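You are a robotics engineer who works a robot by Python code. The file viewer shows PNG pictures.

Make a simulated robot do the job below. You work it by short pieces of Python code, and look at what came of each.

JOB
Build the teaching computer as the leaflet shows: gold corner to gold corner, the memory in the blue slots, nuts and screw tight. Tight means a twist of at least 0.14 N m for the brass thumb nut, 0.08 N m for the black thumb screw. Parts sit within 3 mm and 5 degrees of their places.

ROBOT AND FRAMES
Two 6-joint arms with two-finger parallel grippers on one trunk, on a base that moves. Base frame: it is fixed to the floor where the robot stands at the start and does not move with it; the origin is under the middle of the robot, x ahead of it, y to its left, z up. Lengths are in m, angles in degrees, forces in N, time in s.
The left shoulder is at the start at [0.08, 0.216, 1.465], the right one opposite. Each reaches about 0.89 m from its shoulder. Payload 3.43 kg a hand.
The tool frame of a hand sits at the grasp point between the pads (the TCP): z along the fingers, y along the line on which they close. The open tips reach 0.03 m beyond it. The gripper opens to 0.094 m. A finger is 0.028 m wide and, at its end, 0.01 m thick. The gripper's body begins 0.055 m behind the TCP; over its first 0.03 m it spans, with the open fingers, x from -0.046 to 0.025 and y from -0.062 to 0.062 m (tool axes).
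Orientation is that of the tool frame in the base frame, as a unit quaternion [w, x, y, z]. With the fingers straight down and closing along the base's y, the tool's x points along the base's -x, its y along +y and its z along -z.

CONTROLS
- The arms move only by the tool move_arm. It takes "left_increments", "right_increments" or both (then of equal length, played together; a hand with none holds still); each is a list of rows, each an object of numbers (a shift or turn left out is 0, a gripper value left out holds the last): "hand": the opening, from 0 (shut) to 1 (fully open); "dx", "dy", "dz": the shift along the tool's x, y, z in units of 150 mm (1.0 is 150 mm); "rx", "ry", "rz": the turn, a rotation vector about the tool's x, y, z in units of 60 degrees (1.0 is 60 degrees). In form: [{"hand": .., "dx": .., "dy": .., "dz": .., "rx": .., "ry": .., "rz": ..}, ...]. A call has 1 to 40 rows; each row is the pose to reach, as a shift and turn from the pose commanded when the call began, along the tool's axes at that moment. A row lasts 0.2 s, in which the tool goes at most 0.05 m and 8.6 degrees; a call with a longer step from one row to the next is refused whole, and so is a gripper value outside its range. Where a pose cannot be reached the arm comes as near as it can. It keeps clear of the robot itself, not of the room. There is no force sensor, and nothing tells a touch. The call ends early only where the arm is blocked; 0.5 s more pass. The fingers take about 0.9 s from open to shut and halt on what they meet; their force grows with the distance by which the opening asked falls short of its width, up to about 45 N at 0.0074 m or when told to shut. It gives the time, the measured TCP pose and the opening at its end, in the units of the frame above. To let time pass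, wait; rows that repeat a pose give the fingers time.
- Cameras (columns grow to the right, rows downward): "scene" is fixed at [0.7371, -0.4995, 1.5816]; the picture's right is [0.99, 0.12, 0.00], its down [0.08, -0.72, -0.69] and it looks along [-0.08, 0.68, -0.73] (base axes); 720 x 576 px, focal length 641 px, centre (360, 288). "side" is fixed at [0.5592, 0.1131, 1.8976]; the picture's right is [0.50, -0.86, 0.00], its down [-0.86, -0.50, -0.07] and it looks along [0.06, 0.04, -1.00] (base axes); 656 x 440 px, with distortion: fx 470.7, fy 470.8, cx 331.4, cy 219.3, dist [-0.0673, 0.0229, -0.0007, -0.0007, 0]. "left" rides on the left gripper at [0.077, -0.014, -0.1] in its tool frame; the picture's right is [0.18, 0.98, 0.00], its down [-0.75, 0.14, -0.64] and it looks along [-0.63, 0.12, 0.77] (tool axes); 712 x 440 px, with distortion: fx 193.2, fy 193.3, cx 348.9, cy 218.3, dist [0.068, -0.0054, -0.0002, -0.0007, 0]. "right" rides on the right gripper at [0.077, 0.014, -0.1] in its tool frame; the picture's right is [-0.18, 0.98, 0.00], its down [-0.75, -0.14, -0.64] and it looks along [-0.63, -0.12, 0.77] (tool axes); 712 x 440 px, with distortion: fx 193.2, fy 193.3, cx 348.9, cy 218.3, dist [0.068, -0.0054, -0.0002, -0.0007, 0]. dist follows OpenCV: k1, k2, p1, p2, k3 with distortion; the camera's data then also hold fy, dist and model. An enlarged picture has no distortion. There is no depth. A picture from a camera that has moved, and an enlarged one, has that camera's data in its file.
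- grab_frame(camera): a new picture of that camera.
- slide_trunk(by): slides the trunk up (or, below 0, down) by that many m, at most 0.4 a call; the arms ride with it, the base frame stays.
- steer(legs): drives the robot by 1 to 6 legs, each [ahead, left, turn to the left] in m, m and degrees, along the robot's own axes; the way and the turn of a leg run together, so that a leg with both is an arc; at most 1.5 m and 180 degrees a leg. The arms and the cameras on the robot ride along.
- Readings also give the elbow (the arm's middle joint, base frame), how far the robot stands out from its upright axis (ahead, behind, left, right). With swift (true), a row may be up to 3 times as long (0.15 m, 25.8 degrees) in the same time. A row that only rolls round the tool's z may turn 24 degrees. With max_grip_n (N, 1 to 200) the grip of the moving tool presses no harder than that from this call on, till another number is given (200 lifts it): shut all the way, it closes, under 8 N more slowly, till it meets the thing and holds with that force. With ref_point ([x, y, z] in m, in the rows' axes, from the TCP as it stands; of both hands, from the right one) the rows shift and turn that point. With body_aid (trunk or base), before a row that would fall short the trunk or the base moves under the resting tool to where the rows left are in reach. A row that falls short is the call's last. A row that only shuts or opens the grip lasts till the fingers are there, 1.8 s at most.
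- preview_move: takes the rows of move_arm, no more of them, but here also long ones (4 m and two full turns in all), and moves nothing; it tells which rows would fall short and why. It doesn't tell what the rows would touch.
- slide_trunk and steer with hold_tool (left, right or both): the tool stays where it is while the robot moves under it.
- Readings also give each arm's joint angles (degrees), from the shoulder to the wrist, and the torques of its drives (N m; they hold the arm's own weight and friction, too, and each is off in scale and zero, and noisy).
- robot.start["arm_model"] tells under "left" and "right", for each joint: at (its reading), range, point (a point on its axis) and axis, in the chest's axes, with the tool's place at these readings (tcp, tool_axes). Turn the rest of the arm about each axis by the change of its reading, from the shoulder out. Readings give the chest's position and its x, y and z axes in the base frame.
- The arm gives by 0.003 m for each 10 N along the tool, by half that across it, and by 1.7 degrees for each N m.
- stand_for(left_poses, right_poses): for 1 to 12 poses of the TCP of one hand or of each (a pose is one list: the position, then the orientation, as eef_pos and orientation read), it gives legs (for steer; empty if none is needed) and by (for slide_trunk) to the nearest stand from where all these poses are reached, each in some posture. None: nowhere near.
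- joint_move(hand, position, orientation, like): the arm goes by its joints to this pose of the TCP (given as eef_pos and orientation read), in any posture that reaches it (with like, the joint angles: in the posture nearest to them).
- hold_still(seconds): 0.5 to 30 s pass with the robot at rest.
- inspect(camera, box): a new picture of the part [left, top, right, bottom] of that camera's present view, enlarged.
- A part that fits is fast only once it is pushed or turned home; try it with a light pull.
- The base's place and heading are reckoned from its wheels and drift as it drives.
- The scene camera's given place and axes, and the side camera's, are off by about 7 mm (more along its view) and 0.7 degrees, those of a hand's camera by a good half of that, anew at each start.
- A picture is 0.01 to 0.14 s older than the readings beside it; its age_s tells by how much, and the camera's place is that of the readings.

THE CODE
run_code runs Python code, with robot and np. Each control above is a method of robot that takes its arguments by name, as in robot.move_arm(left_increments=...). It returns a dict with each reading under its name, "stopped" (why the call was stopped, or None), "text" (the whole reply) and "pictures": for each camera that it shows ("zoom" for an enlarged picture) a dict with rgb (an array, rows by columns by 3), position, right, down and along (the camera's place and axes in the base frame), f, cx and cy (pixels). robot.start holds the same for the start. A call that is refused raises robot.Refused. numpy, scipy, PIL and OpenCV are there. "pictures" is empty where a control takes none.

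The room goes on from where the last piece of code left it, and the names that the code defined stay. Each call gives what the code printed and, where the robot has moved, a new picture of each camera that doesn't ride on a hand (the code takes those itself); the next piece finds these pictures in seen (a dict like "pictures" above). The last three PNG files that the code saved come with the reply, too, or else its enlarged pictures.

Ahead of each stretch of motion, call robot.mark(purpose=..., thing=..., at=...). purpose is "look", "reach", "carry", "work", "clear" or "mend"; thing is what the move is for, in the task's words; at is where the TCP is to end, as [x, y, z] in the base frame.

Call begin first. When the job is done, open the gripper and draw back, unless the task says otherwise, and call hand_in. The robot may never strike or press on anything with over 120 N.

Request:
begin()

```text
The code runs in /workdir/runs/start0.
time_s: 0.0
left_eef_pos: [0.4844, 0.3494, 1.019]
left_orientation: [0.0, 0.0, 1.0, 0.0]
left_grip_width: 0.0942
left_joint angles: [18.2, 13.8, 0.0, 101.3, 0.0, -115.1, -18.2]
left_joint torques: [0.36, 12.77, -0.03, 8.16, 0.12, 0.0, -0.17]
left_elbow: [0.1952, 0.2511, 1.1225]
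right_eef_pos: [0.534, -0.1042, 1.0169]
right_orientation: [0.001, 0.0, 1.0, 0.001]
right_grip_width: 0.0941
right_joint angles: [-13.8, 20.0, 0.0, 92.3, 0.0, -112.3, 13.8]
right_joint torques: [-0.19, 15.72, 0.66, 6.75, 0.26, 0.03, -0.05]
right_elbow: [0.2342, -0.1777, 1.1359]
trunk travel left (down, up): [-0.796, 0.044]
robot x, y, heading: [-0.0037, -0.0026, -0.1]
stands out: [0.58, 0.332, 0.411, 0.304]
chest position: [-0.0005, -0.0003, 1.4644]
chest axes: [[1.0, 0.0, -0.0002], [0.0, 1.0, 0.0], [0.0002, 0.0, 1.0]]
at 0 s; pictures: scene, side
```

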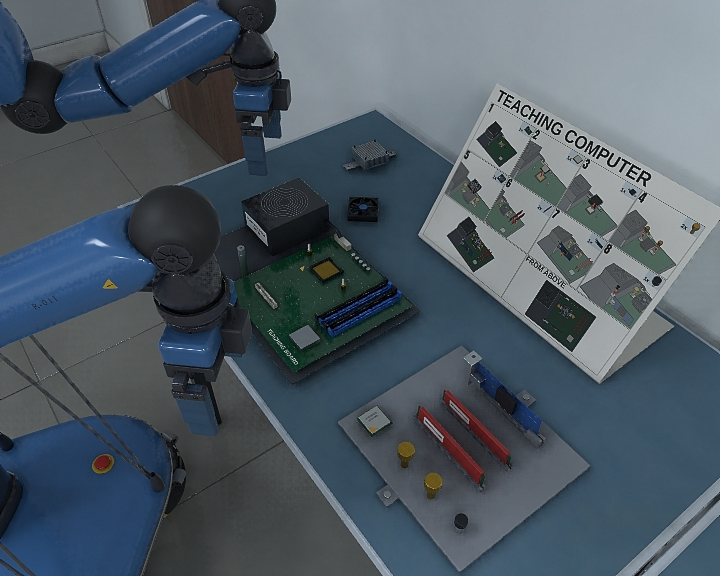

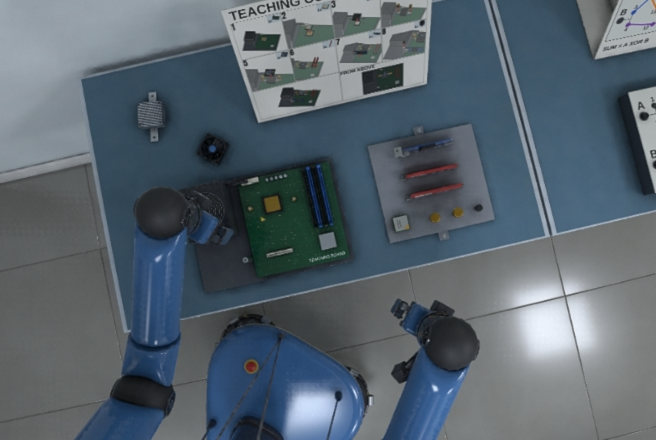

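```python
from PIL import Image
import cv2, json
def save(p,name):
    Image.fromarray(p['rgb']).save(name)
r=robot.inspect(camera='scene',box=[410,70,720,390])
print(r['text']); z=r['pictures']['zoom']; print({k:(v if k!='rgb' else v.shape) for k,v in z.items()})
save(z,'a.png')
r=robot.inspect(camera='scene',box=[460,100,590,230]); save(r['pictures']['zoom'],'b.png')
r=robot.inspect(camera='scene',box=[560,140,710,290]); save(r['pictures']['zoom'],'c.png')
print(robot.start.keys()); print(robot.start['arm_model'])
```

```text
1.80 times; it has an f, cx and cy of its own
{'position': array([ 0.7371, -0.4995,  1.5816]), 'right': array([0.9932, 0.1168, 0.    ]), 'down': array([ 0.0847, -0.7207, -0.6881]), 'along': array([-0.0803,  0.6834, -0.7256]), 'f': 1154.4, 'cx': 72.0, 'cy': 392.4, 'age_s': 0.047, 'rgb': (576, 720, 3)}
dict_keys(['stopped', 'text', 'time_s', 'left_eef_pos', 'left_orientation', 'left_grip_width', 'left_joint angles', 'left_joint torques', 'left_elbow', 'right_eef_pos', 'right_orientation', 'right_grip_width', 'right_joint angles', 'right_joint torques', 'right_elbow', 'trunk travel left (down, up)', 'robot x, y, heading', 'stands out', 'chest position', 'chest axes', 'pictures', 'arm_model'])
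{'left': {'at': [18.23, 13.83, 0.0, 101.31, 0.0, -115.14, -18.24], 'range': [[-107.0, 107.0], [-66.0, 124.0], [0.0, 0.0], [2.0, 147.0], [-164.0, 164.0], [-115.0, 115.0], [-172.0, 172.0]], 'point': [[0.0796, 0.2156, 0.1021], [0.0797, 0.2156, 0.0002], [0.1044, 0.2237, -0.1053], [0.1961, 0.2539, -0.3428], [0.2984, 0.2876, -0.3331], [0.4841, 0.3488, -0.2414], [0.4841, 0.3488, -0.3114]], 'axis': [[-0.0002, 0.0, 1.0], [0.3129, -0.9498, 0.0], [0.0, 0.0, 0.0], [0.3129, -0.9498, 0.0], [-0.8598, -0.2833, -0.4249], [0.3129, -0.9498, 0.0], [-0.0002, -0.0001, 1.0]], 'slides': [False, False, False, False, False, False, False], 'tcp': [0.4841, 0.3488, -0.4464], 'tool_axes': [[-1.0, 0.0, -0.0002], [0.0, 1.0, 0.0001], [0.0002, 0.0001, -1.0]]}, 'right': {'at': [-13.81, 20.01, 0.0, 92.27, 0.0, -112.29, 13.81], 'range': [[-107.0, 107.0], [-66.0, 124.0], [0.0, 0.0], [2.0, 147.0], [-164.0, 164.0], [-115.0, 115.0], [-172.0, 172.0]], 'point': [[0.0796, -0.2157, 0.1021], [0.0797, -0.2157, 0.0002], [0.1158, -0.2068, -0.1019], [0.234, -0.1778, -0.3276], [0.3389, -0.152, -0.3233], [0.5329, -0.1043, -0.2414], [0.5329, -0.1043, -0.3114]], 'axis': [[0.0002, 0.0, -1.0], [0.2388, -0.9711, 0.0], [0.0, 0.0, 0.0], [0.2388, -0.9711, 0.0], [0.8985, 0.2209, 0.3794], [0.2387, -0.9711, 0.0001], [0.0002, 0.0, -1.0]], 'slides': [False, False, False, False, False, False, False], 'tcp': [0.533, -0.1043, -0.4464], 'tool_axes': [[-1.0, 0.0, -0.0002], [0.0, 1.0, 0.0], [0.0002, 0.0, -1.0]]}}
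at 0 s; pictures: a.png, b.png, c.png
```

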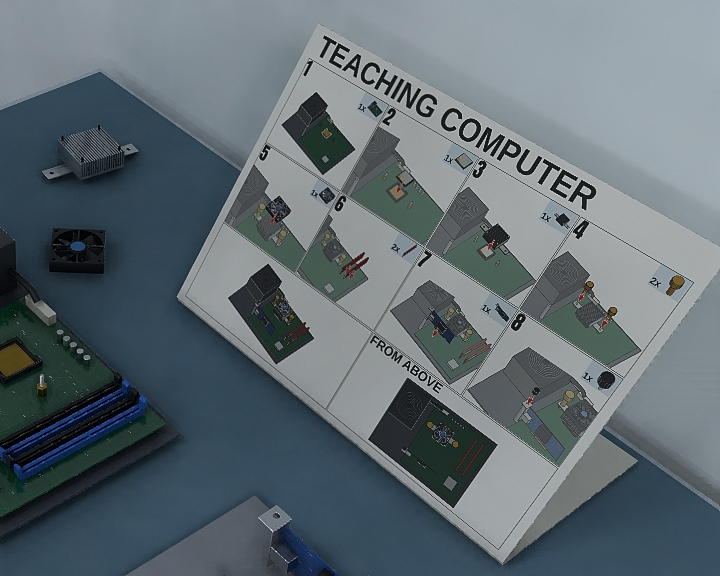

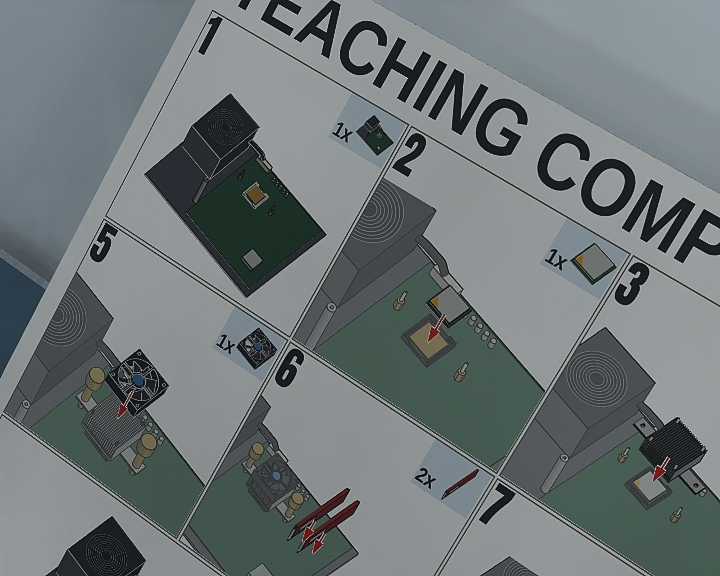

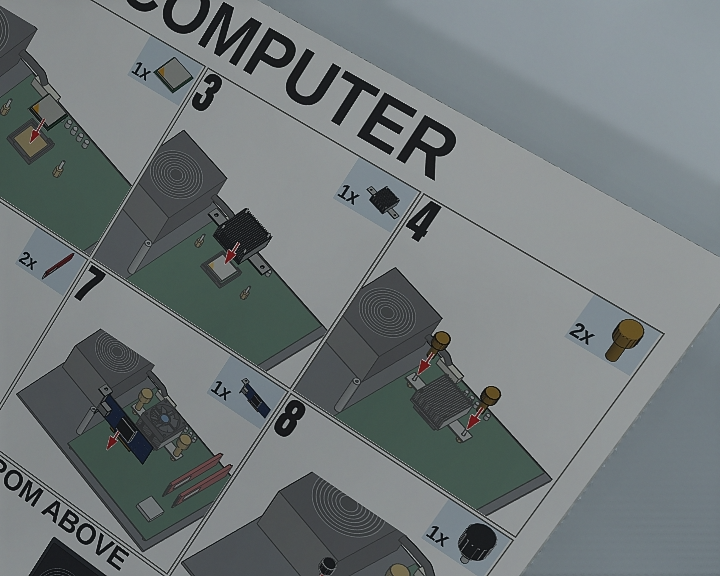

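```python
def zoom(cam,box,name):
    r=robot.inspect(camera=cam,box=box); z=r['pictures']['zoom']; save(z,name); return z
zoom('scene',[515,255,615,355],'a.png')
zoom('scene',[570,235,680,345],'b.png')
zoom('scene',[435,195,535,295],'c.png')
```

```text
at 0 s; pictures: a.png, b.png, c.png
```

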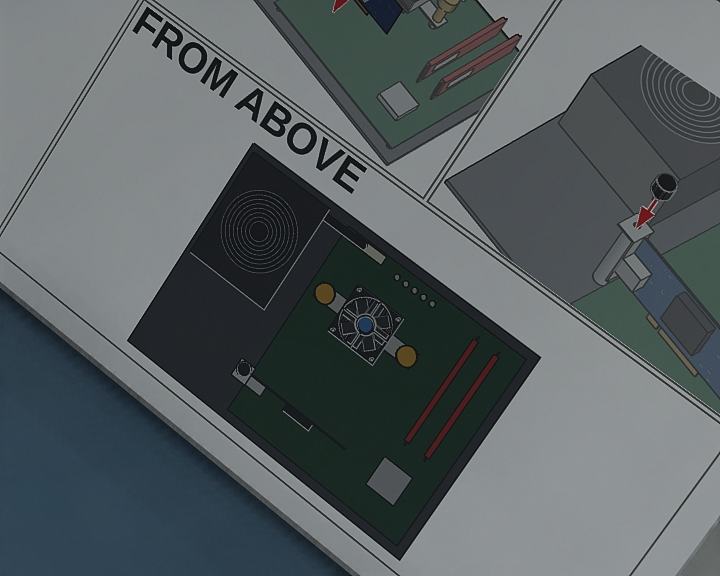

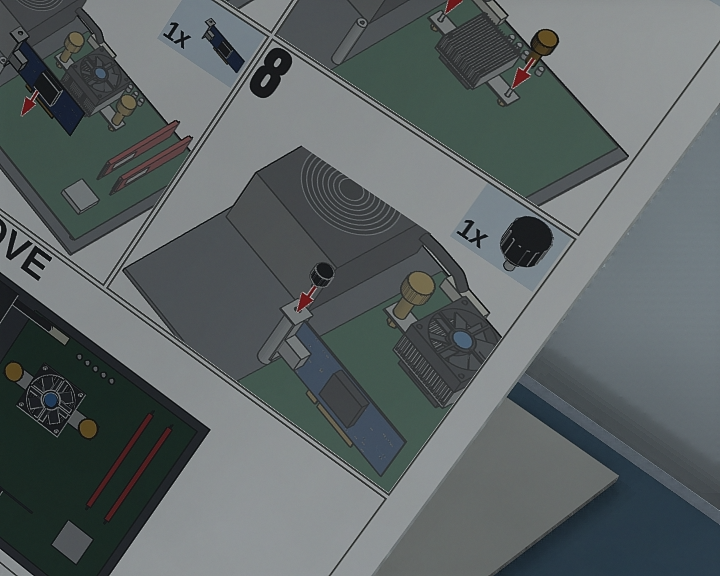

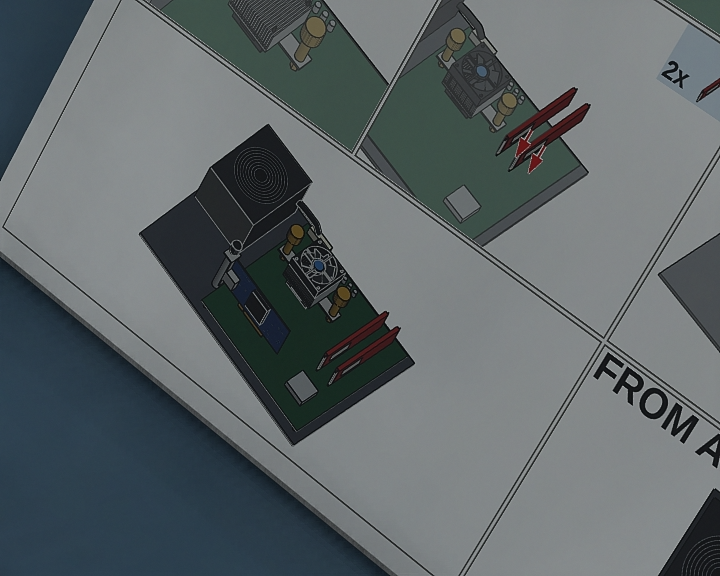

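```python
zoom('scene',[225,200,425,390],'a.png')
zoom('scene',[340,340,590,570],'b.png')
zoom('scene',[310,125,430,235],'c.png')
```

```text
at 0 s; pictures: a.png, b.png, c.png
```

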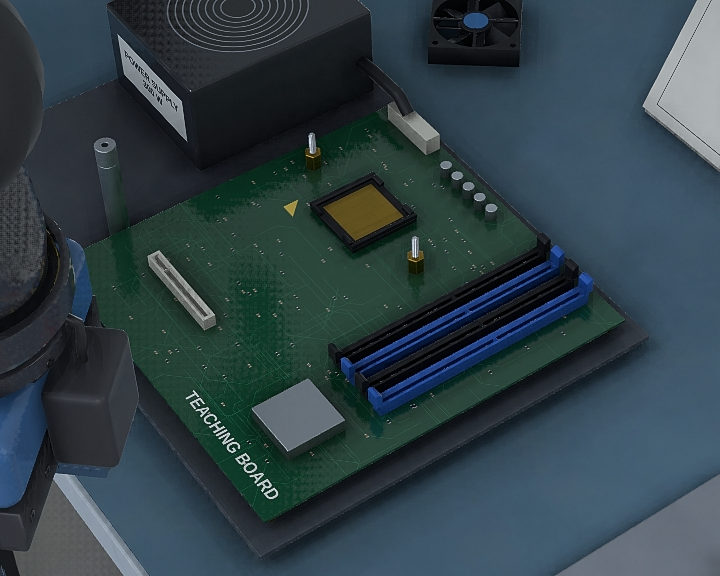

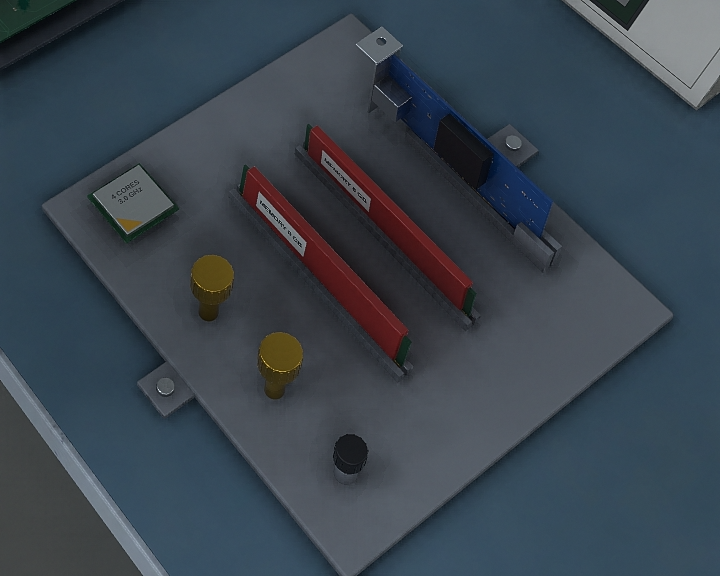

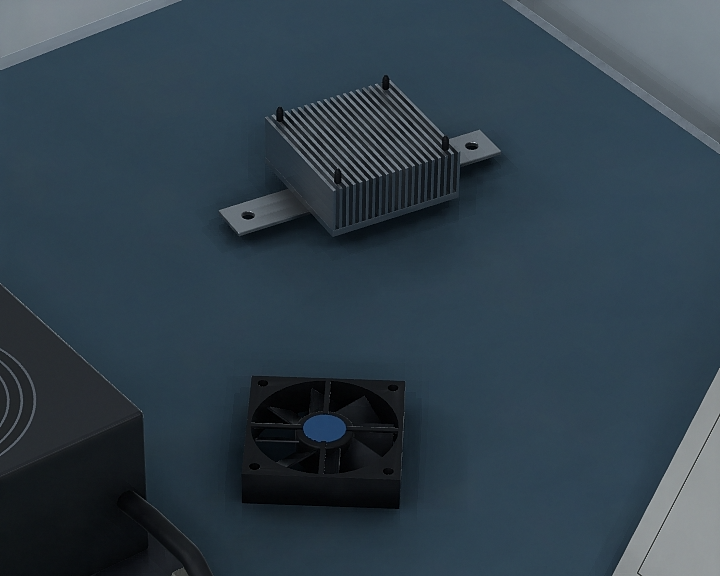

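```python
zoom('side',[200,145,370,295],'a.png')
zoom('side',[360,115,510,250],'b.png')
zoom('side',[120,80,250,180],'c.png')
```

```text
at 0 s; pictures: a.png, b.png, c.png
```

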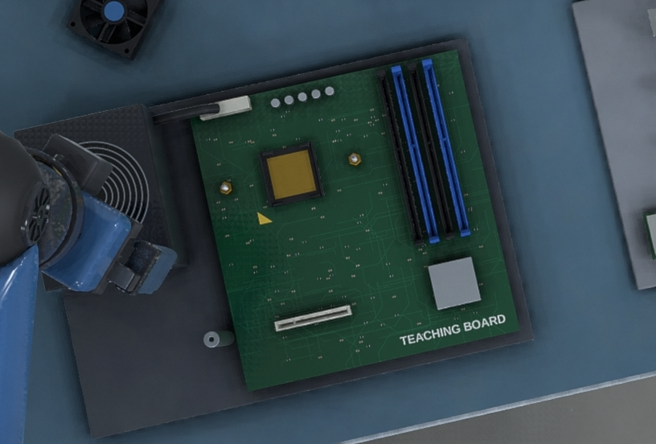

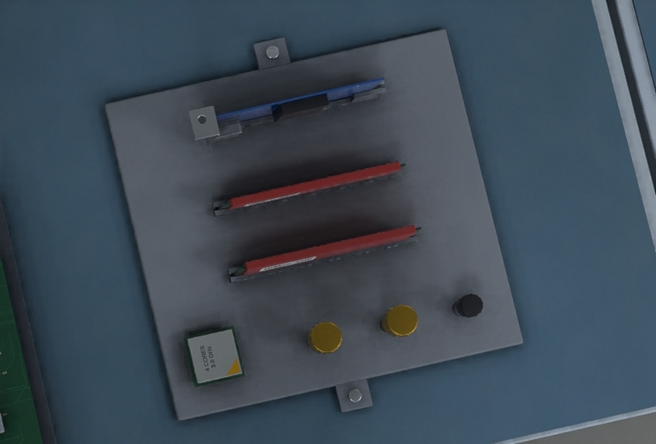

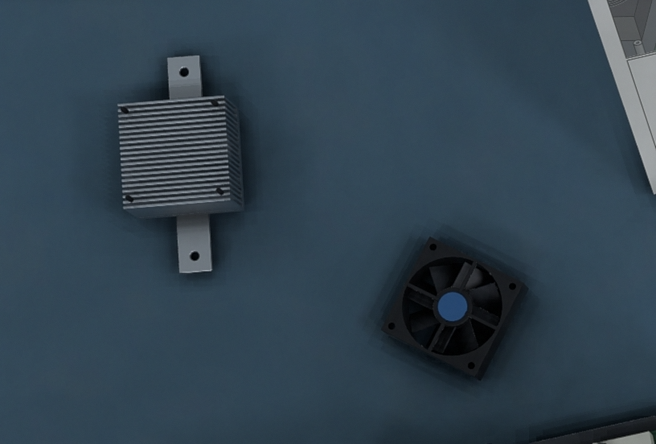

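```python
import time
Z={}
def zc(cam,cx,cy,name,mag=6,key=None):
    W,H={'scene':(720,576),'side':(656,440),'left':(712,440),'right':(712,440)}[cam]
    w=W/mag/2;h=H/mag/2
    z=zoom(cam,[int(round(cx-w)),int(round(cy-h)),int(round(cx+w)),int(round(cy+h))],name)
    Z[key or name]=z
    return z
zc('scene',330,268,'a.png',key='sc_sock')
zc('scene',360,308,'b.png',key='sc_dimm')
zc('scene',262,278,'c.png',key='sc_pci')
for k in Z: print(k,{a:b for a,b in Z[k].items() if a!='rgb'})
```

```text
sc_sock {'position': array([ 0.7371, -0.4995,  1.5816]), 'right': array([0.9932, 0.1168, 0.    ]), 'down': array([ 0.0847, -0.7207, -0.6881]), 'along': array([-0.0803,  0.6834, -0.7256]), 'f': 3848.0, 'cx': 540.0, 'cy': 408.0, 'age_s': 0.047}
sc_dimm {'position': array([ 0.7371, -0.4995,  1.5816]), 'right': array([0.9932, 0.1168, 0.    ]), 'down': array([ 0.0847, -0.7207, -0.6881]), 'along': array([-0.0803,  0.6834, -0.7256]), 'f': 3848.0, 'cx': 360.0, 'cy': 168.0, 'age_s': 0.047}
sc_pci {'position': array([ 0.7371, -0.4995,  1.5816]), 'right': array([0.9932, 0.1168, 0.    ]), 'down': array([ 0.0847, -0.7207, -0.6881]), 'along': array([-0.0803,  0.6834, -0.7256]), 'f': 3848.0, 'cx': 948.0, 'cy': 348.0, 'age_s': 0.047}
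at 0 s; pictures: a.png, b.png, c.png
```

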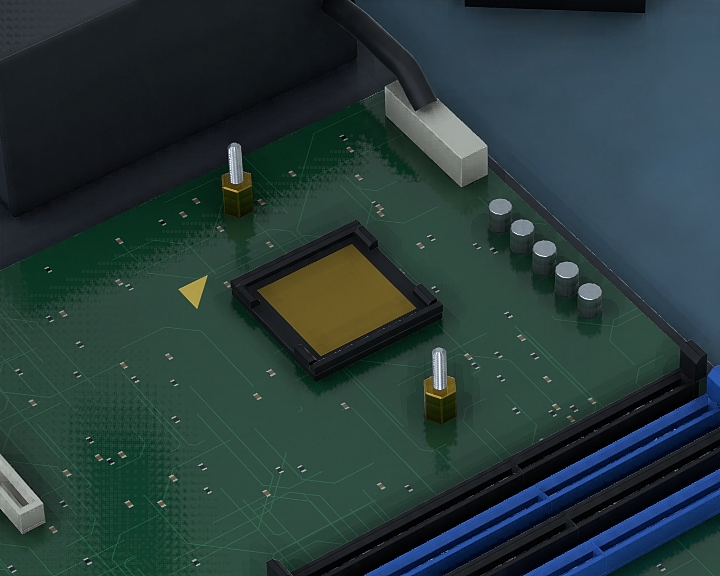

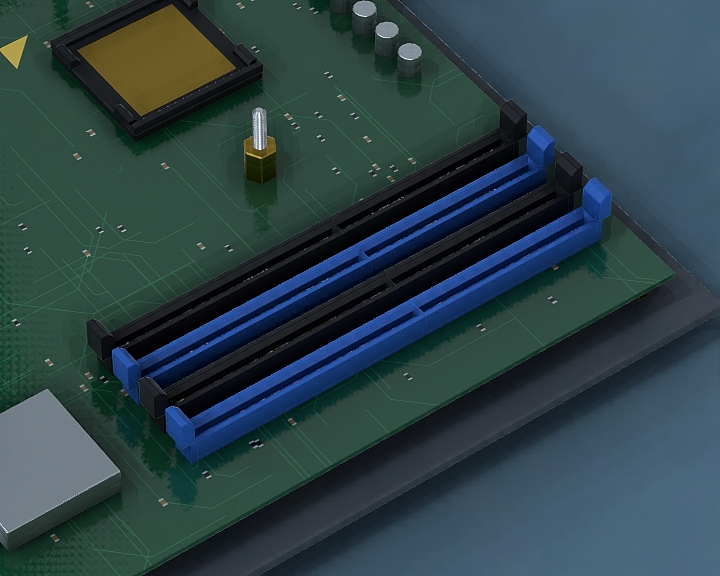

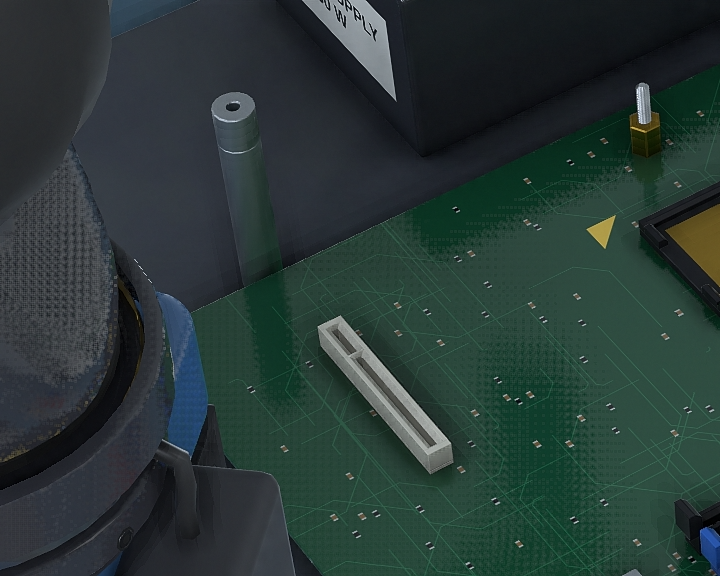

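```python
zc('side',280,202,'a.png',key='si_sock')
zc('side',318,198,'b.png',key='si_dimm')
zc('side',275,250,'c.png',key='si_pci')
for k in Z: print(k,{a:b for a,b in Z[k].items() if a!='rgb'})
```

```text
sc_sock {'position': array([ 0.7371, -0.4995,  1.5816]), 'right': array([0.9932, 0.1168, 0.    ]), 'down': array([ 0.0847, -0.7207, -0.6881]), 'along': array([-0.0803,  0.6834, -0.7256]), 'f': 3848.0, 'cx': 540.0, 'cy': 408.0, 'age_s': 0.047}
sc_dimm {'position': array([ 0.7371, -0.4995,  1.5816]), 'right': array([0.9932, 0.1168, 0.    ]), 'down': array([ 0.0847, -0.7207, -0.6881]), 'along': array([-0.0803,  0.6834, -0.7256]), 'f': 3848.0, 'cx': 360.0, 'cy': 168.0, 'age_s': 0.047}
sc_pci {'position': array([ 0.7371, -0.4995,  1.5816]), 'right': array([0.9932, 0.1168, 0.    ]), 'down': array([ 0.0847, -0.7207, -0.6881]), 'along': array([-0.0803,  0.6834, -0.7256]), 'f': 3848.0, 'cx': 948.0, 'cy': 348.0, 'age_s': 0.047}
si_sock {'position': array([0.5592, 0.1131, 1.8976]), 'right': array([ 0.5036, -0.8639,  0.    ]), 'down': array([-0.8615, -0.5022, -0.0746]), 'along': array([ 0.0644,  0.0376, -0.9972]), 'f': 2795.9, 'cx': 634.3, 'cy': 324.8, 'age_s': 0.028}
si_dimm {'position': array([0.5592, 0.1131, 1.8976]), 'right': array([ 0.5036, -0.8639,  0.    ]), 'down': array([-0.8615, -0.5022, -0.0746]), 'along': array([ 0.0644,  0.0376, -0.9972]), 'f': 2802.3, 'cx': 408.0, 'cy': 348.7, 'age_s': 0.028}
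si_pci {'position': array([0.5592, 0.1131, 1.8976]), 'right': array([ 0.5036, -0.8639,  0.    ]), 'down': array([-0.8615, -0.5022, -0.0746]), 'along': array([ 0.0644,  0.0376, -0.9972]), 'f': 2791.6, 'cx': 663.9, 'cy': 38.6, 'age_s': 0.028}
at 0 s; pictures: a.png, b.png, c.png
```

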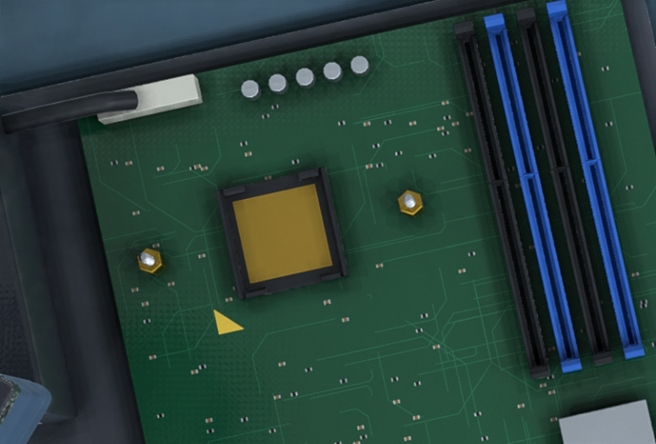

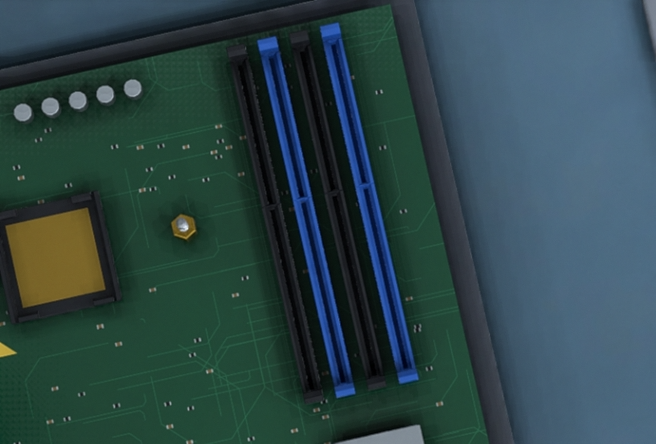

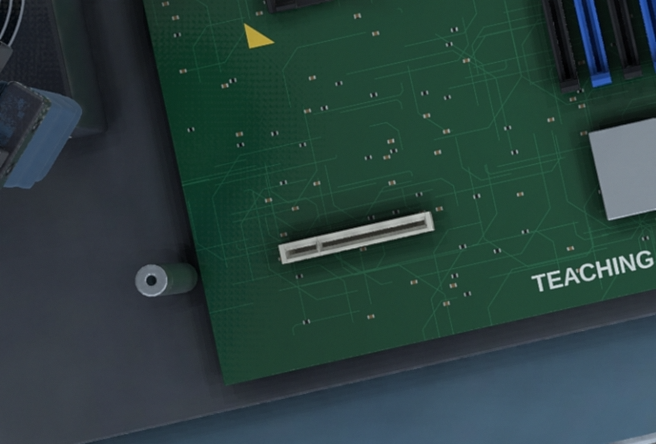

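```python
zc('scene',400,445,'a.png',key='sc_cpu')
zc('scene',465,435,'b.png',key='sc_ram')
zc('scene',505,400,'c.png',key='sc_card')
```

```text
at 0 s; pictures: a.png, b.png, c.png
```

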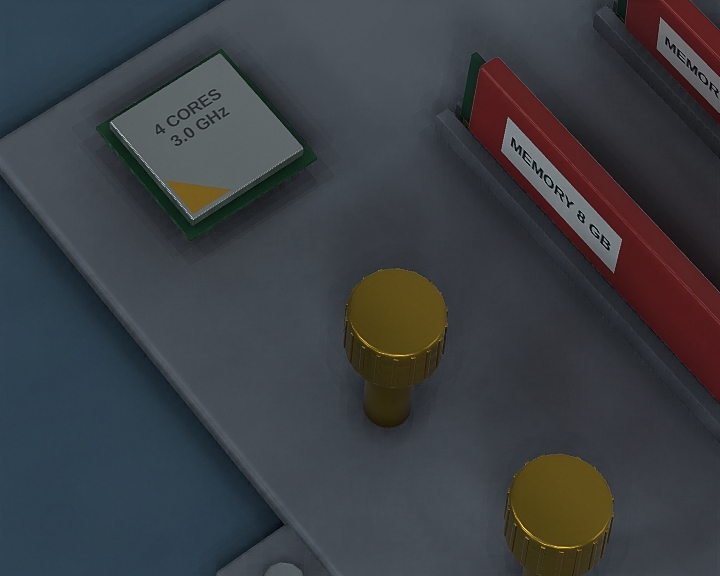

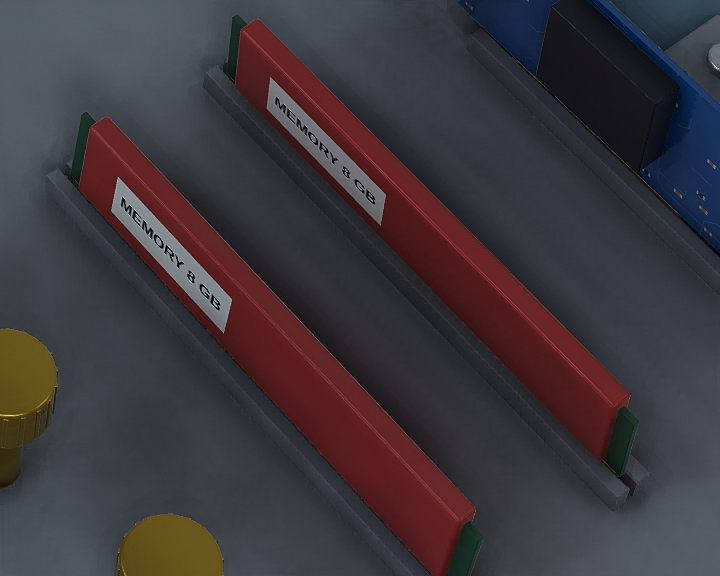

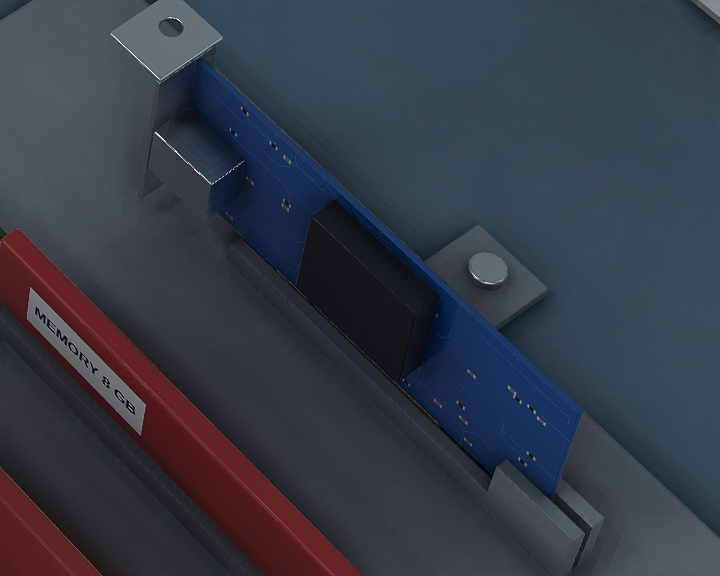

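```python
zc('side',440,205,'a.png',key='si_cpu')
zc('side',430,165,'b.png',key='si_ram')
zc('side',182,130,'c.png',key='si_hs')
```

```text
at 0 s; pictures: a.png, b.png, c.png
```

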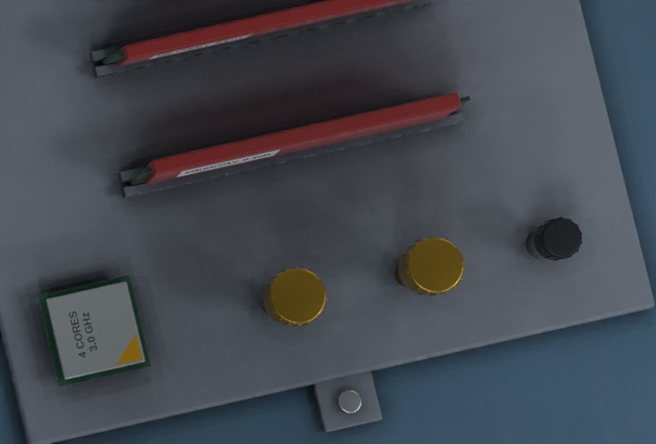

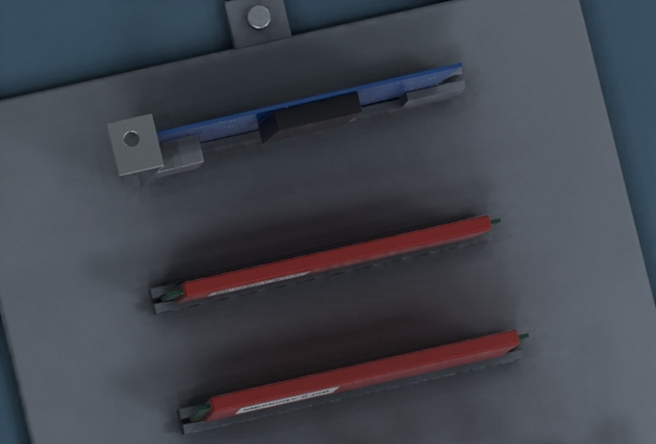

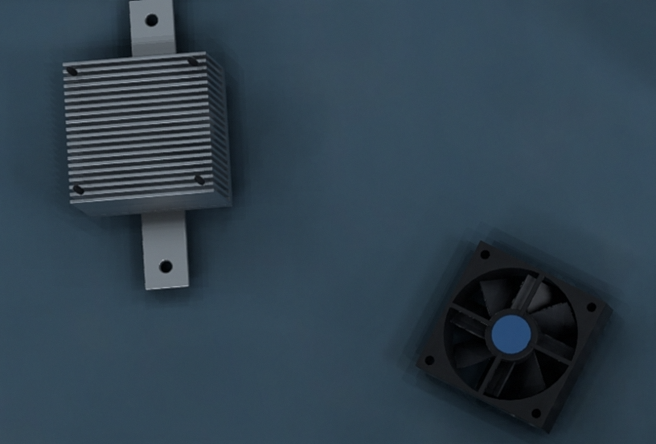

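```python
r=robot.grab_frame(camera='left'); L0=r['pictures']['left']; save(L0,'a.png'); print({a:b for a,b in L0.items() if a!='rgb'})
r=robot.grab_frame(camera='right'); R0=r['pictures']['right']; save(R0,'b.png'); print({a:b for a,b in R0.items() if a!='rgb'})
print(r['text'])
zoom('side',[220,0,440,130],'c.png')
```

```text
{'position': array([0.4067, 0.3364, 1.1167]), 'right': array([-1.843e-01,  9.829e-01,  9.000e-04]), 'down': array([0.7535, 0.1407, 0.6423]), 'along': array([ 0.6311,  0.1191, -0.7665]), 'f': 193.2, 'cx': 348.9, 'cy': 218.3, 'fy': 193.3, 'dist': array([ 0.068 , -0.0054, -0.0002, -0.0007,  0.    ]), 'model': 'radial', 'age_s': 0.034}
{'position': array([ 0.4557, -0.0893,  1.1173]), 'right': array([1.831e-01, 9.831e-01, 4.000e-04]), 'down': array([ 0.7547, -0.1407,  0.6408]), 'along': array([ 0.6301, -0.117 , -0.7677]), 'f': 193.2, 'cx': 348.9, 'cy': 218.3, 'fy': 193.3, 'dist': array([ 0.068 , -0.0054, -0.0002, -0.0007,  0.    ]), 'model': 'radial', 'age_s': 0.039}
taken
at 0 s; pictures: a.png, b.png, c.png
```

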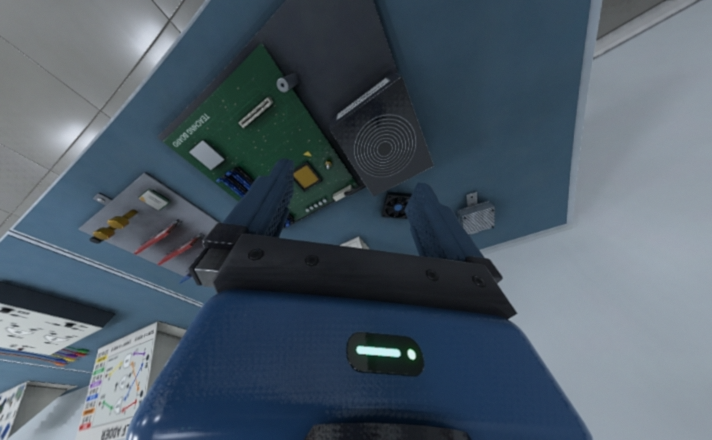

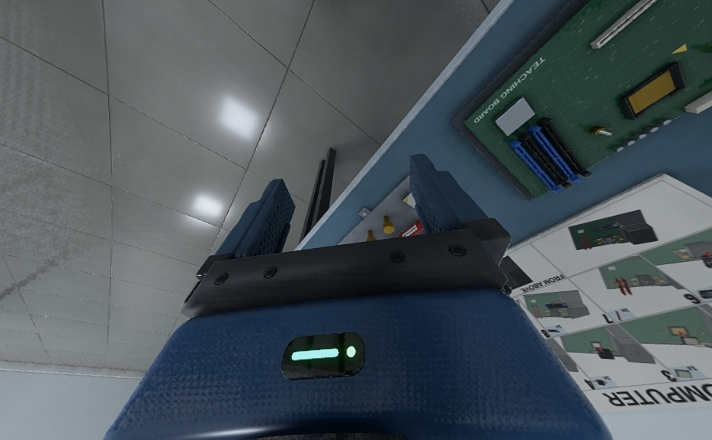

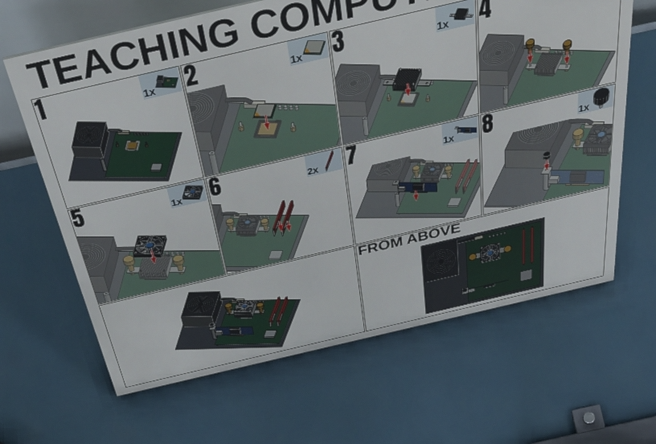

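```python
from scipy.spatial.transform import Rotation as Rot
from scipy.optimize import least_squares
np.set_printoptions(precision=4,suppress=True,linewidth=160)
def camR(p): 
    M=np.array([p['right'],p['down'],p['along']],float).T
    u,s,vt=np.linalg.svd(M); return u@vt
def ray(p,uv):
    if 'dist' in p and p.get('dist') is not None:
        K=np.array([[p['f'],0,p['cx']],[0,p.get('fy',p['f']),p['cy']],[0,0,1]])
        x=cv2.undistortPoints(np.array([[uv]],float),K,np.array(p['dist']))[0,0]
    else: x=[(uv[0]-p['cx'])/p['f'],(uv[1]-p['cy'])/p['f']]
    d=camR(p)@np.array([x[0],x[1],1]); return np.array(p['position'],float),d/np.linalg.norm(d)
def tri(*obs):
    A=np.zeros((3,3));b=np.zeros(3);rs=[]
    for p,uv in obs:
        o,d=ray(p,uv);M=np.eye(3)-np.outer(d,d);A+=M;b+=M@o;rs.append((o,M))
    X=np.linalg.solve(A,b); return X,[round(1000*np.linalg.norm(M@(X-o)),2) for o,M in rs]
def onz(p,uv,z):
    o,d=ray(p,uv); return o+d*(z-o[2])/d[2]
def proj(p,X):
    c=(np.atleast_2d(X)-p['position'])@camR(p)
    x=c[:,0]/c[:,2];y=c[:,1]/c[:,2]
    if p.get('dist') is not None:
        k1,k2,p1,p2,k3=p['dist'];r2=x*x+y*y;s=1+k1*r2+k2*r2*r2+k3*r2**3
        x,y=x*s+2*p1*x*y+p2*(r2+2*x*x),y*s+p1*(r2+2*y*y)+2*p2*x*y
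    return np.stack([p['f']*x+p['cx'],p.get('fy',p['f'])*y+p['cy']],1)
for n,a,b in [('stud1',('sc_sock',(234.5,146)),('si_sock',(147,258))),('stud2',('sc_sock',(438.5,351)),('si_sock',(409,201))),
 ('g1',('sc_sock',(257,290)),('si_sock',(250,283))),('g2',('sc_sock',(352,244)),('si_sock',(232,201))),('g3',('sc_sock',(416,308)),('si_sock',(315,184))),('g4',('sc_sock',(320,357)),('si_sock',(333,265))),
 ('post',('sc_pci',(233,105)),('si_pci',(151,280))),
 ('key1',('sc_dimm',(364,255)),('si_dimm',(303,200))),('key2',('sc_dimm',(418,309)),('si_dimm',(365,185))),
 ('nut1',('sc_cpu',(397,312)),('si_cpu',(298,295))),('nut2',('sc_cpu',(560,501)),('si_cpu',(435,264))),
 ('cpugold',('sc_cpu',(194,216)),('si_cpu',(142,361))),
 ('cardhole',('sc_card',(171,27)),('si_ram',(131,138))),('bolt',('sc_card',(488,269)),('si_ram',(259,16)))]:
    print(n,*tri((Z[a[0]],a[1]),(Z[b[0]],b[1])))
S0=robot.start['pictures']
print('hs',*tri((S0['scene'],(370,150)),(S0['side'],(149,114))))
print('fan',*tri((S0['scene'],(363,206)),(S0['side'],(212,148))))
print('edge',onz(S0['side'],(128,333),0.82),onz(S0['side'],(546,236),0.82),onz(S0['side'],(83,78),0.82))
print('base front',onz(S0['side'],(250,316),0.25),onz(S0['side'],(368,400),0.25),onz(S0['side'],(207,390),0.25))
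```

```text
stud1 [0.5519 0.3321 0.8024] [np.float64(4.4), np.float64(4.4)]
stud2 [0.6236 0.2547 0.8021] [np.float64(4.09), np.float64(4.09)]
g1 [0.5638 0.2958 0.7791] [np.float64(4.62), np.float64(4.62)]
g2 [0.5887 0.3192 0.7784] [np.float64(4.6), np.float64(4.6)]
g3 [0.6115 0.2938 0.7792] [np.float64(4.47), np.float64(4.47)]
g4 [0.5868 0.2707 0.779 ] [np.float64(4.72), np.float64(4.72)]
post [0.4466 0.2732 0.8373] [np.float64(4.44), np.float64(4.44)]
key1 [0.6576 0.2205 0.7833] [np.float64(4.06), np.float64(4.06)]
key2 [0.6751 0.202  0.7837] [np.float64(4.31), np.float64(4.31)]
nut1 [ 0.7522 -0.0547  0.8017] [np.float64(4.45), np.float64(4.45)]
nut2 [ 0.7906 -0.0957  0.8007] [np.float64(4.43), np.float64(4.43)]
cpugold [ 0.7025 -0.0177  0.7714] [np.float64(4.21), np.float64(4.21)]
cardhole [0.841  0.1016 0.8174] [np.float64(4.06), np.float64(4.06)]
bolt [0.9287 0.0805 0.7575] [np.float64(4.11), np.float64(4.11)]
hs [0.6256 0.6712 0.7783] [np.float64(4.34), np.float64(4.34)]
fan [0.6313 0.4954 0.7658] [np.float64(5.14), np.float64(5.14)]
edge [0.1688 0.4243 0.82  ] [ 0.8462 -0.2967  0.82  ] [0.6222 0.8398 0.82  ]
base front [0.2323 0.2498 0.25  ] [ 0.1895 -0.2486  0.25  ] [-0.0631  0.2485  0.25  ]
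at 0 s; pictures: none, as the robot has not moved
```

```python
zoom('side',[150,280,450,440],'a.png')
zoom('scene',[0,300,330,576],'b.png')
zoom('right',[200,0,520,250],'c.png')
print(tri((S0['scene'],(157,485)),(S0['side'],(338,397))),tri((S0['scene'],(157,485)),(S0['side'],(278,340))))
print(tri((S0['scene'],(103,464)),(S0['side'],(251,367))))
```

```text
(array([ 0.3028, -0.0759,  0.6354]), [np.float64(59.39), np.float64(59.39)]) (array([0.1999, 0.1232, 0.2104]), [np.float64(2.36), np.float64(2.36)])
(array([0.0679, 0.1551, 0.222 ]), [np.float64(7.44), np.float64(7.44)])
at 0 s; pictures: a.png, b.png, c.png
```

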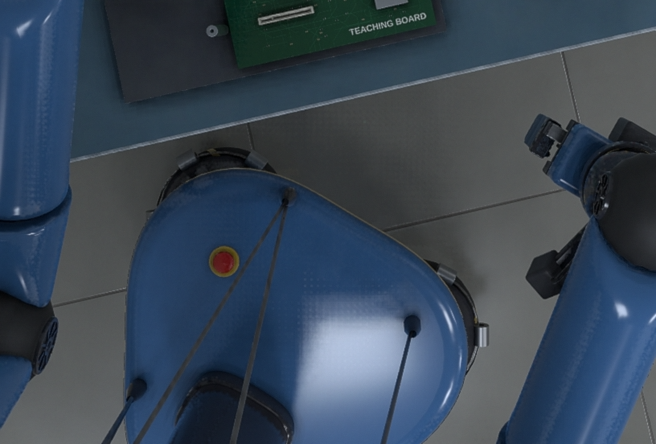

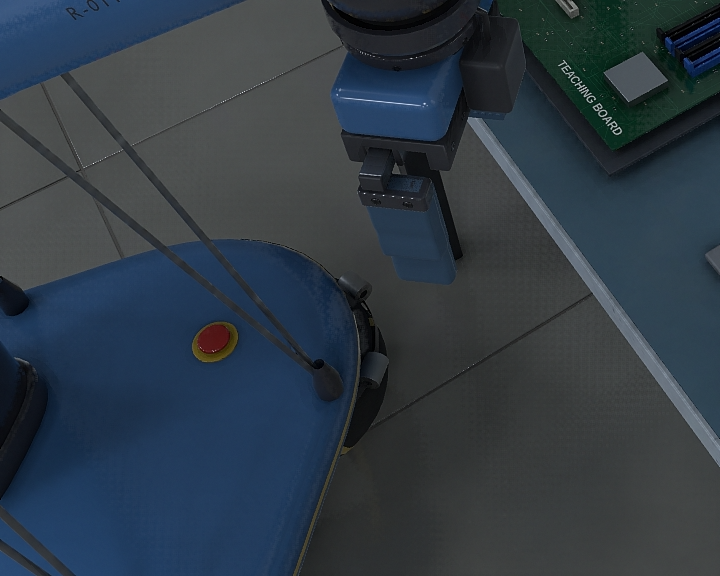

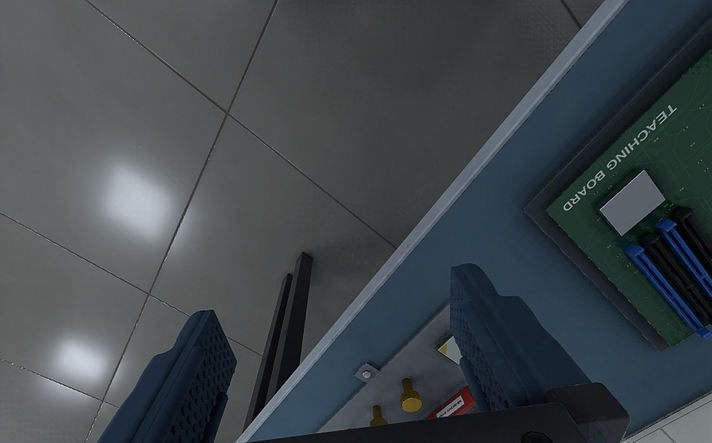

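```python
def plane(p,a,b):
    o,d1=ray(p,a);_,d2=ray(p,b);n=np.cross(d1,d2);return n/np.linalg.norm(n),o
for sa,sb in [((0,352),(204,440)),((0,352),(258,440)),((32,335),(204,440)),((32,335),(258,440))]:
    n1,o1=plane(S0['scene'],(146,470),sa);n2,o2=plane(S0['side'],(280,354),sb)
    print([np.linalg.solve(np.array([n1,n2,[0,0,1]]),[n1@o1,n2@o2,z]) for z in (0.25,0.72,1.4)])
TH=np.radians(-47.2);U=np.array([np.cos(TH),np.sin(TH),0]);V=np.array([-np.sin(TH),np.cos(TH),0])
def uvz(u,v,z): return u*U+v*V+np.array([0,0,z])
def touv(X): return np.array([X@U,X@V,X[2]])
for px in [(128,333),(546,236),(83,78)]: print('edge',touv(onz(S0['side'],px,0.75)))
print('leg foot',touv(onz(R0,(334,149),0)))
print('leaflet',[touv(tri((S0['scene'],a),(S0['side'],b))[0]) for a,b in [((419,236),(259,122)),((601,383),(426,85)),((498,84),(221,12))]])
def ik2(side,P,zs):
    # P in robot frame, tool down
    sh=np.array([0.0796,0.2156*side,zs]);d=P+np.array([0,0,0.205])-sh
    r=np.hypot(d[0],d[1]);h=-d[2];L1=0.364;L2=0.3196;D=np.hypot(r,h)
    if D>L1+L2: return None
    a=np.arctan2(r,h);b=np.arccos((L1*L1+D*D-L2*L2)/(2*L1*D));g=np.arccos((L2*L2+D*D-L1*L1)/(2*L2*D))
    up=np.degrees(a-b);fo=np.degrees(a+g)
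    j2=up-19.67+13.83; s=fo-108.5+115.14
    return np.degrees(np.arctan2(d[1],d[0])),j2,s-j2,s,D
T={'cpu':(-1,.47,.515,.79,.9),'sock':(-1,.184,.631,.80,.9),'st1':(-1,.131,.631,.85,.92),'screw':(-1,.657,.515,.8,.9),'card':(-1,.56,.686,.82,.92),'post':(-1,.103,.513,.87,.92),'dimm':(-1,.31,.62,.83,.92),
   'hs':(1,-.068,.915,.79,.92),'fan':(1,.065,.8,.785,.92),'sockL':(1,.184,.631,.81,.92)}
def evalst(u,v,h,zs,pr=False):
    B=uvz(u,v,0);c,s=np.cos(np.radians(h)),np.sin(np.radians(h));m=1e9
    for k,(sd,a,b,z0,z1) in T.items():
        for z in (z0,z1):
            X=uvz(a,b,z)-B;P=np.array([c*X[0]+s*X[1],-s*X[0]+c*X[1],z]);q=ik2(sd,P,zs)
            if q is None: return -100
            mm=min(115-q[3],(0.6836-q[4])*300,147-q[2]);m=min(m,mm)
            if pr: print(k,z,np.round(q,2))
    return m
res=[]
for u in np.arange(0.0,0.4,0.02):
  for v in np.arange(0.1,0.281,0.02):
    for h in range(0,46,5):
      for zs in np.arange(1.3,1.5,0.02): res.append((evalst(u,v,h,zs),u,v,h,zs))
res=np.array(res)
for v in np.unique(res[:,2]):
    q=res[res[:,2]==v];print(q[np.argmax(q[:,0])])
```

```text
[array([0.2961, 0.0691, 0.25  ]), array([-0.0854,  0.1716,  0.72  ]), array([-0.6373,  0.3198,  1.4   ])]
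[array([0.2259, 0.1087, 0.25  ]), array([0.1239, 0.0534, 0.72  ]), array([-0.0236, -0.0266,  1.4   ])]
[array([0.2514, 0.0779, 0.25  ]), array([0.0865, 0.1377, 0.72  ]), array([-0.1521,  0.2243,  1.4   ])]
[array([0.2158, 0.1058, 0.25  ]), array([0.1752, 0.0681, 0.72  ]), array([0.1166, 0.0137, 1.4   ])]
edge [-0.2287  0.4073  0.75  ]
edge [0.8248 0.4149 0.75  ]
edge [-0.2253  1.0622  0.75  ]
leg foot [0.7575 0.452  0.    ]
leaflet [array([0.1903, 0.8418, 0.754 ]), array([0.6201, 0.8478, 0.7544]), array([0.1878, 0.9934, 1.0222])]
[-100.     0.     0.1    0.     1.3]
[-100.      0.      0.12    0.      1.3 ]
[-13.0501   0.1      0.14    15.       1.3   ]
[-6.9631  0.1     0.16   15.      1.34  ]
[-1.5426  0.16    0.18   10.      1.38  ]
[ 1.9687  0.18    0.2    10.      1.4   ]
[3.4406 0.22   0.22   5.     1.4   ]
[ 6.8622  0.18    0.24   10.      1.42  ]
[ 8.4612  0.16    0.26   10.      1.44  ]
[ 9.9731  0.14    0.28   15.      1.44  ]
at 0 s; pictures: none, as the robot has not moved
```

```python
T={'cpu':(-1,.47,.515,.795,.88),'sock':(-1,.184,.631,.805,.88),'st1':(-1,.131,.631,.85,.91),'screw':(-1,.657,.515,.79,.9),'card':(-1,.56,.686,.82,.91),'post':(-1,.103,.513,.87,.92),'dimm':(-1,.31,.62,.82,.9),
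   'hs':(1,-.068,.915,.785,.87),'fan':(1,.065,.8,.78,.89),'sockL':(1,.184,.631,.81,.89)}
def evalst(u,v,h,zs,side,pr=False):
    B=uvz(u,v,0);c,s=np.cos(np.radians(h)),np.sin(np.radians(h));m=1e9
    for k,(sd,a,b,z0,z1) in T.items():
        if side and sd!=side: continue
        for z in (z0,z1):
            X=uvz(a,b,z)-B;P=np.array([c*X[0]+s*X[1],-s*X[0]+c*X[1],z]);q=ik2(sd,P,zs)
            if q is None: return -100
            mm=min(115-q[3],(0.6836-q[4])*300,147-q[2]);m=min(m,mm)
            if pr: print(k,z,np.round(q,2))
    return m
for v in (0.16,0.18,0.2,0.22):
  res=[]
  for u in np.arange(0.0,0.4,0.02):
    for h in range(-5,46,5):
      zz=np.arange(1.2,1.5,0.01)
      a=[evalst(u,v,h,z,-1) for z in zz];b=[evalst(u,v,h,z,1) for z in zz]
      res.append((min(max(a),max(b)),u,v,h,max(a),zz[np.argmax(a)],max(b),zz[np.argmax(b)],max(np.minimum(a,b)),zz[np.argmax(np.minimum(a,b))]))
  res=np.array(res);print(res[np.argsort(-res[:,0])[:4]])
def qdown(psi): # tool down, turned psi about +z from the start orientation
    q=(Rot.from_euler('z',psi,degrees=True)*Rot.from_quat([0,1,0,0])).as_quat();return [q[3],q[0],q[1],q[2]]
Lp=[list(uvz(a,b,z))+qdown(30) for k,(sd,a,b,z0,z1) in T.items() if sd==1 for z in (z0,z1)]
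Rp=[list(uvz(a,b,z))+qdown(30) for k,(sd,a,b,z0,z1) in T.items() if sd==-1 and k!='sock' for z in (z0,z1)]
r=robot.stand_for(left_poses=Lp,right_poses=Rp);print(r['text'])
```

```text
[[-0.9295  0.18    0.16    5.     -0.9295  1.32    0.1906  1.36   -7.3566  1.32  ]
 [-1.3601  0.16    0.16   10.      0.6334  1.34   -1.3601  1.35   -3.2165  1.34  ]
 [-1.5744  0.2     0.16    5.      0.0275  1.33   -1.5744  1.35   -5.4428  1.33  ]
 [-1.9759  0.14    0.16   10.     -1.9759  1.33   -1.1826  1.35   -4.8635  1.33  ]]
[[ 2.1991  0.16    0.18   10.      2.3826  1.36    2.1991  1.37    1.8568  1.37  ]
 [ 2.186   0.2     0.18    5.      2.4137  1.35    2.186   1.37    0.5088  1.36  ]
 [ 1.5202  0.18    0.18   10.      3.4424  1.36    1.5202  1.37    1.5202  1.37  ]
 [ 1.4404  0.14    0.18   10.      1.4404  1.36    2.2597  1.37    0.4125  1.36  ]]
[[ 4.4691  0.2     0.2     5.      4.4691  1.37    4.7418  1.38    2.905   1.38  ]
 [ 4.2039  0.18    0.2    10.      5.3739  1.38    4.2039  1.38    4.2039  1.38  ]
 [ 4.0993  0.16    0.2    10.      4.4001  1.38    4.0993  1.38    4.0993  1.38  ]
 [ 3.7985  0.22    0.2     5.      4.8559  1.37    3.7985  1.38    3.3324  1.38  ]]
[[ 6.6226  0.16    0.22   10.      6.6226  1.4     6.6244  1.4     6.6226  1.4   ]
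 [ 6.4676  0.2     0.22   10.      8.5108  1.4     6.4676  1.39    6.4676  1.39  ]
 [ 6.3949  0.18    0.22   10.      7.5531  1.4     6.3949  1.39    5.8713  1.39  ]
 [ 6.1834  0.2     0.22    5.      6.1834  1.39    7.1961  1.39    6.1834  1.39  ]]
legs: None
by: None
at 0 s; pictures: scene, side
```

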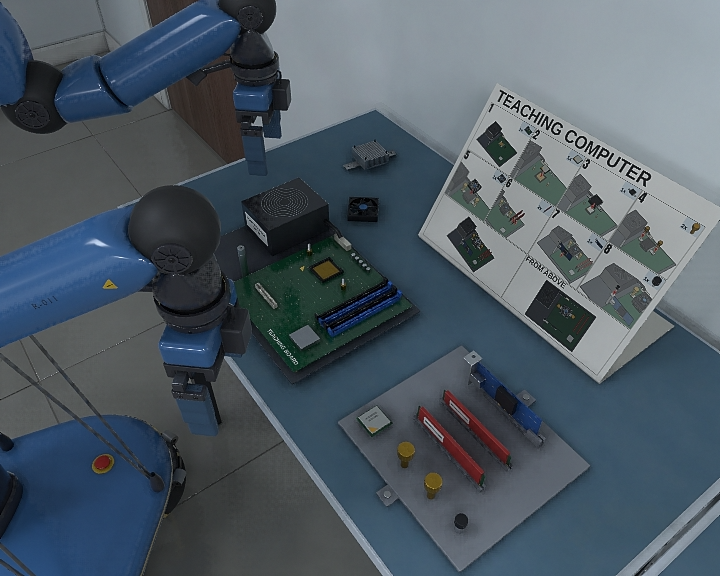

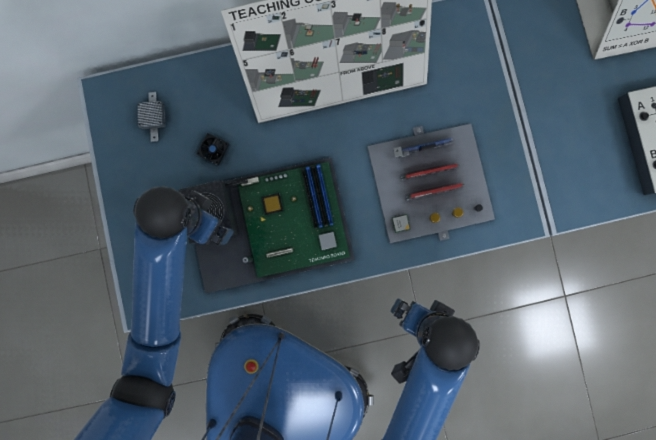

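```python
za=zoom('side',[190,320,370,440],'a.png')
zb=zoom('scene',[0,320,220,576],'b.png')
zoom('left',[0,0,356,220],'c.png')
print(r.keys())
```

```text
dict_keys(['stopped', 'text', 'legs', 'by', 'pictures'])
at 0 s; pictures: a.png, b.png, c.png
```

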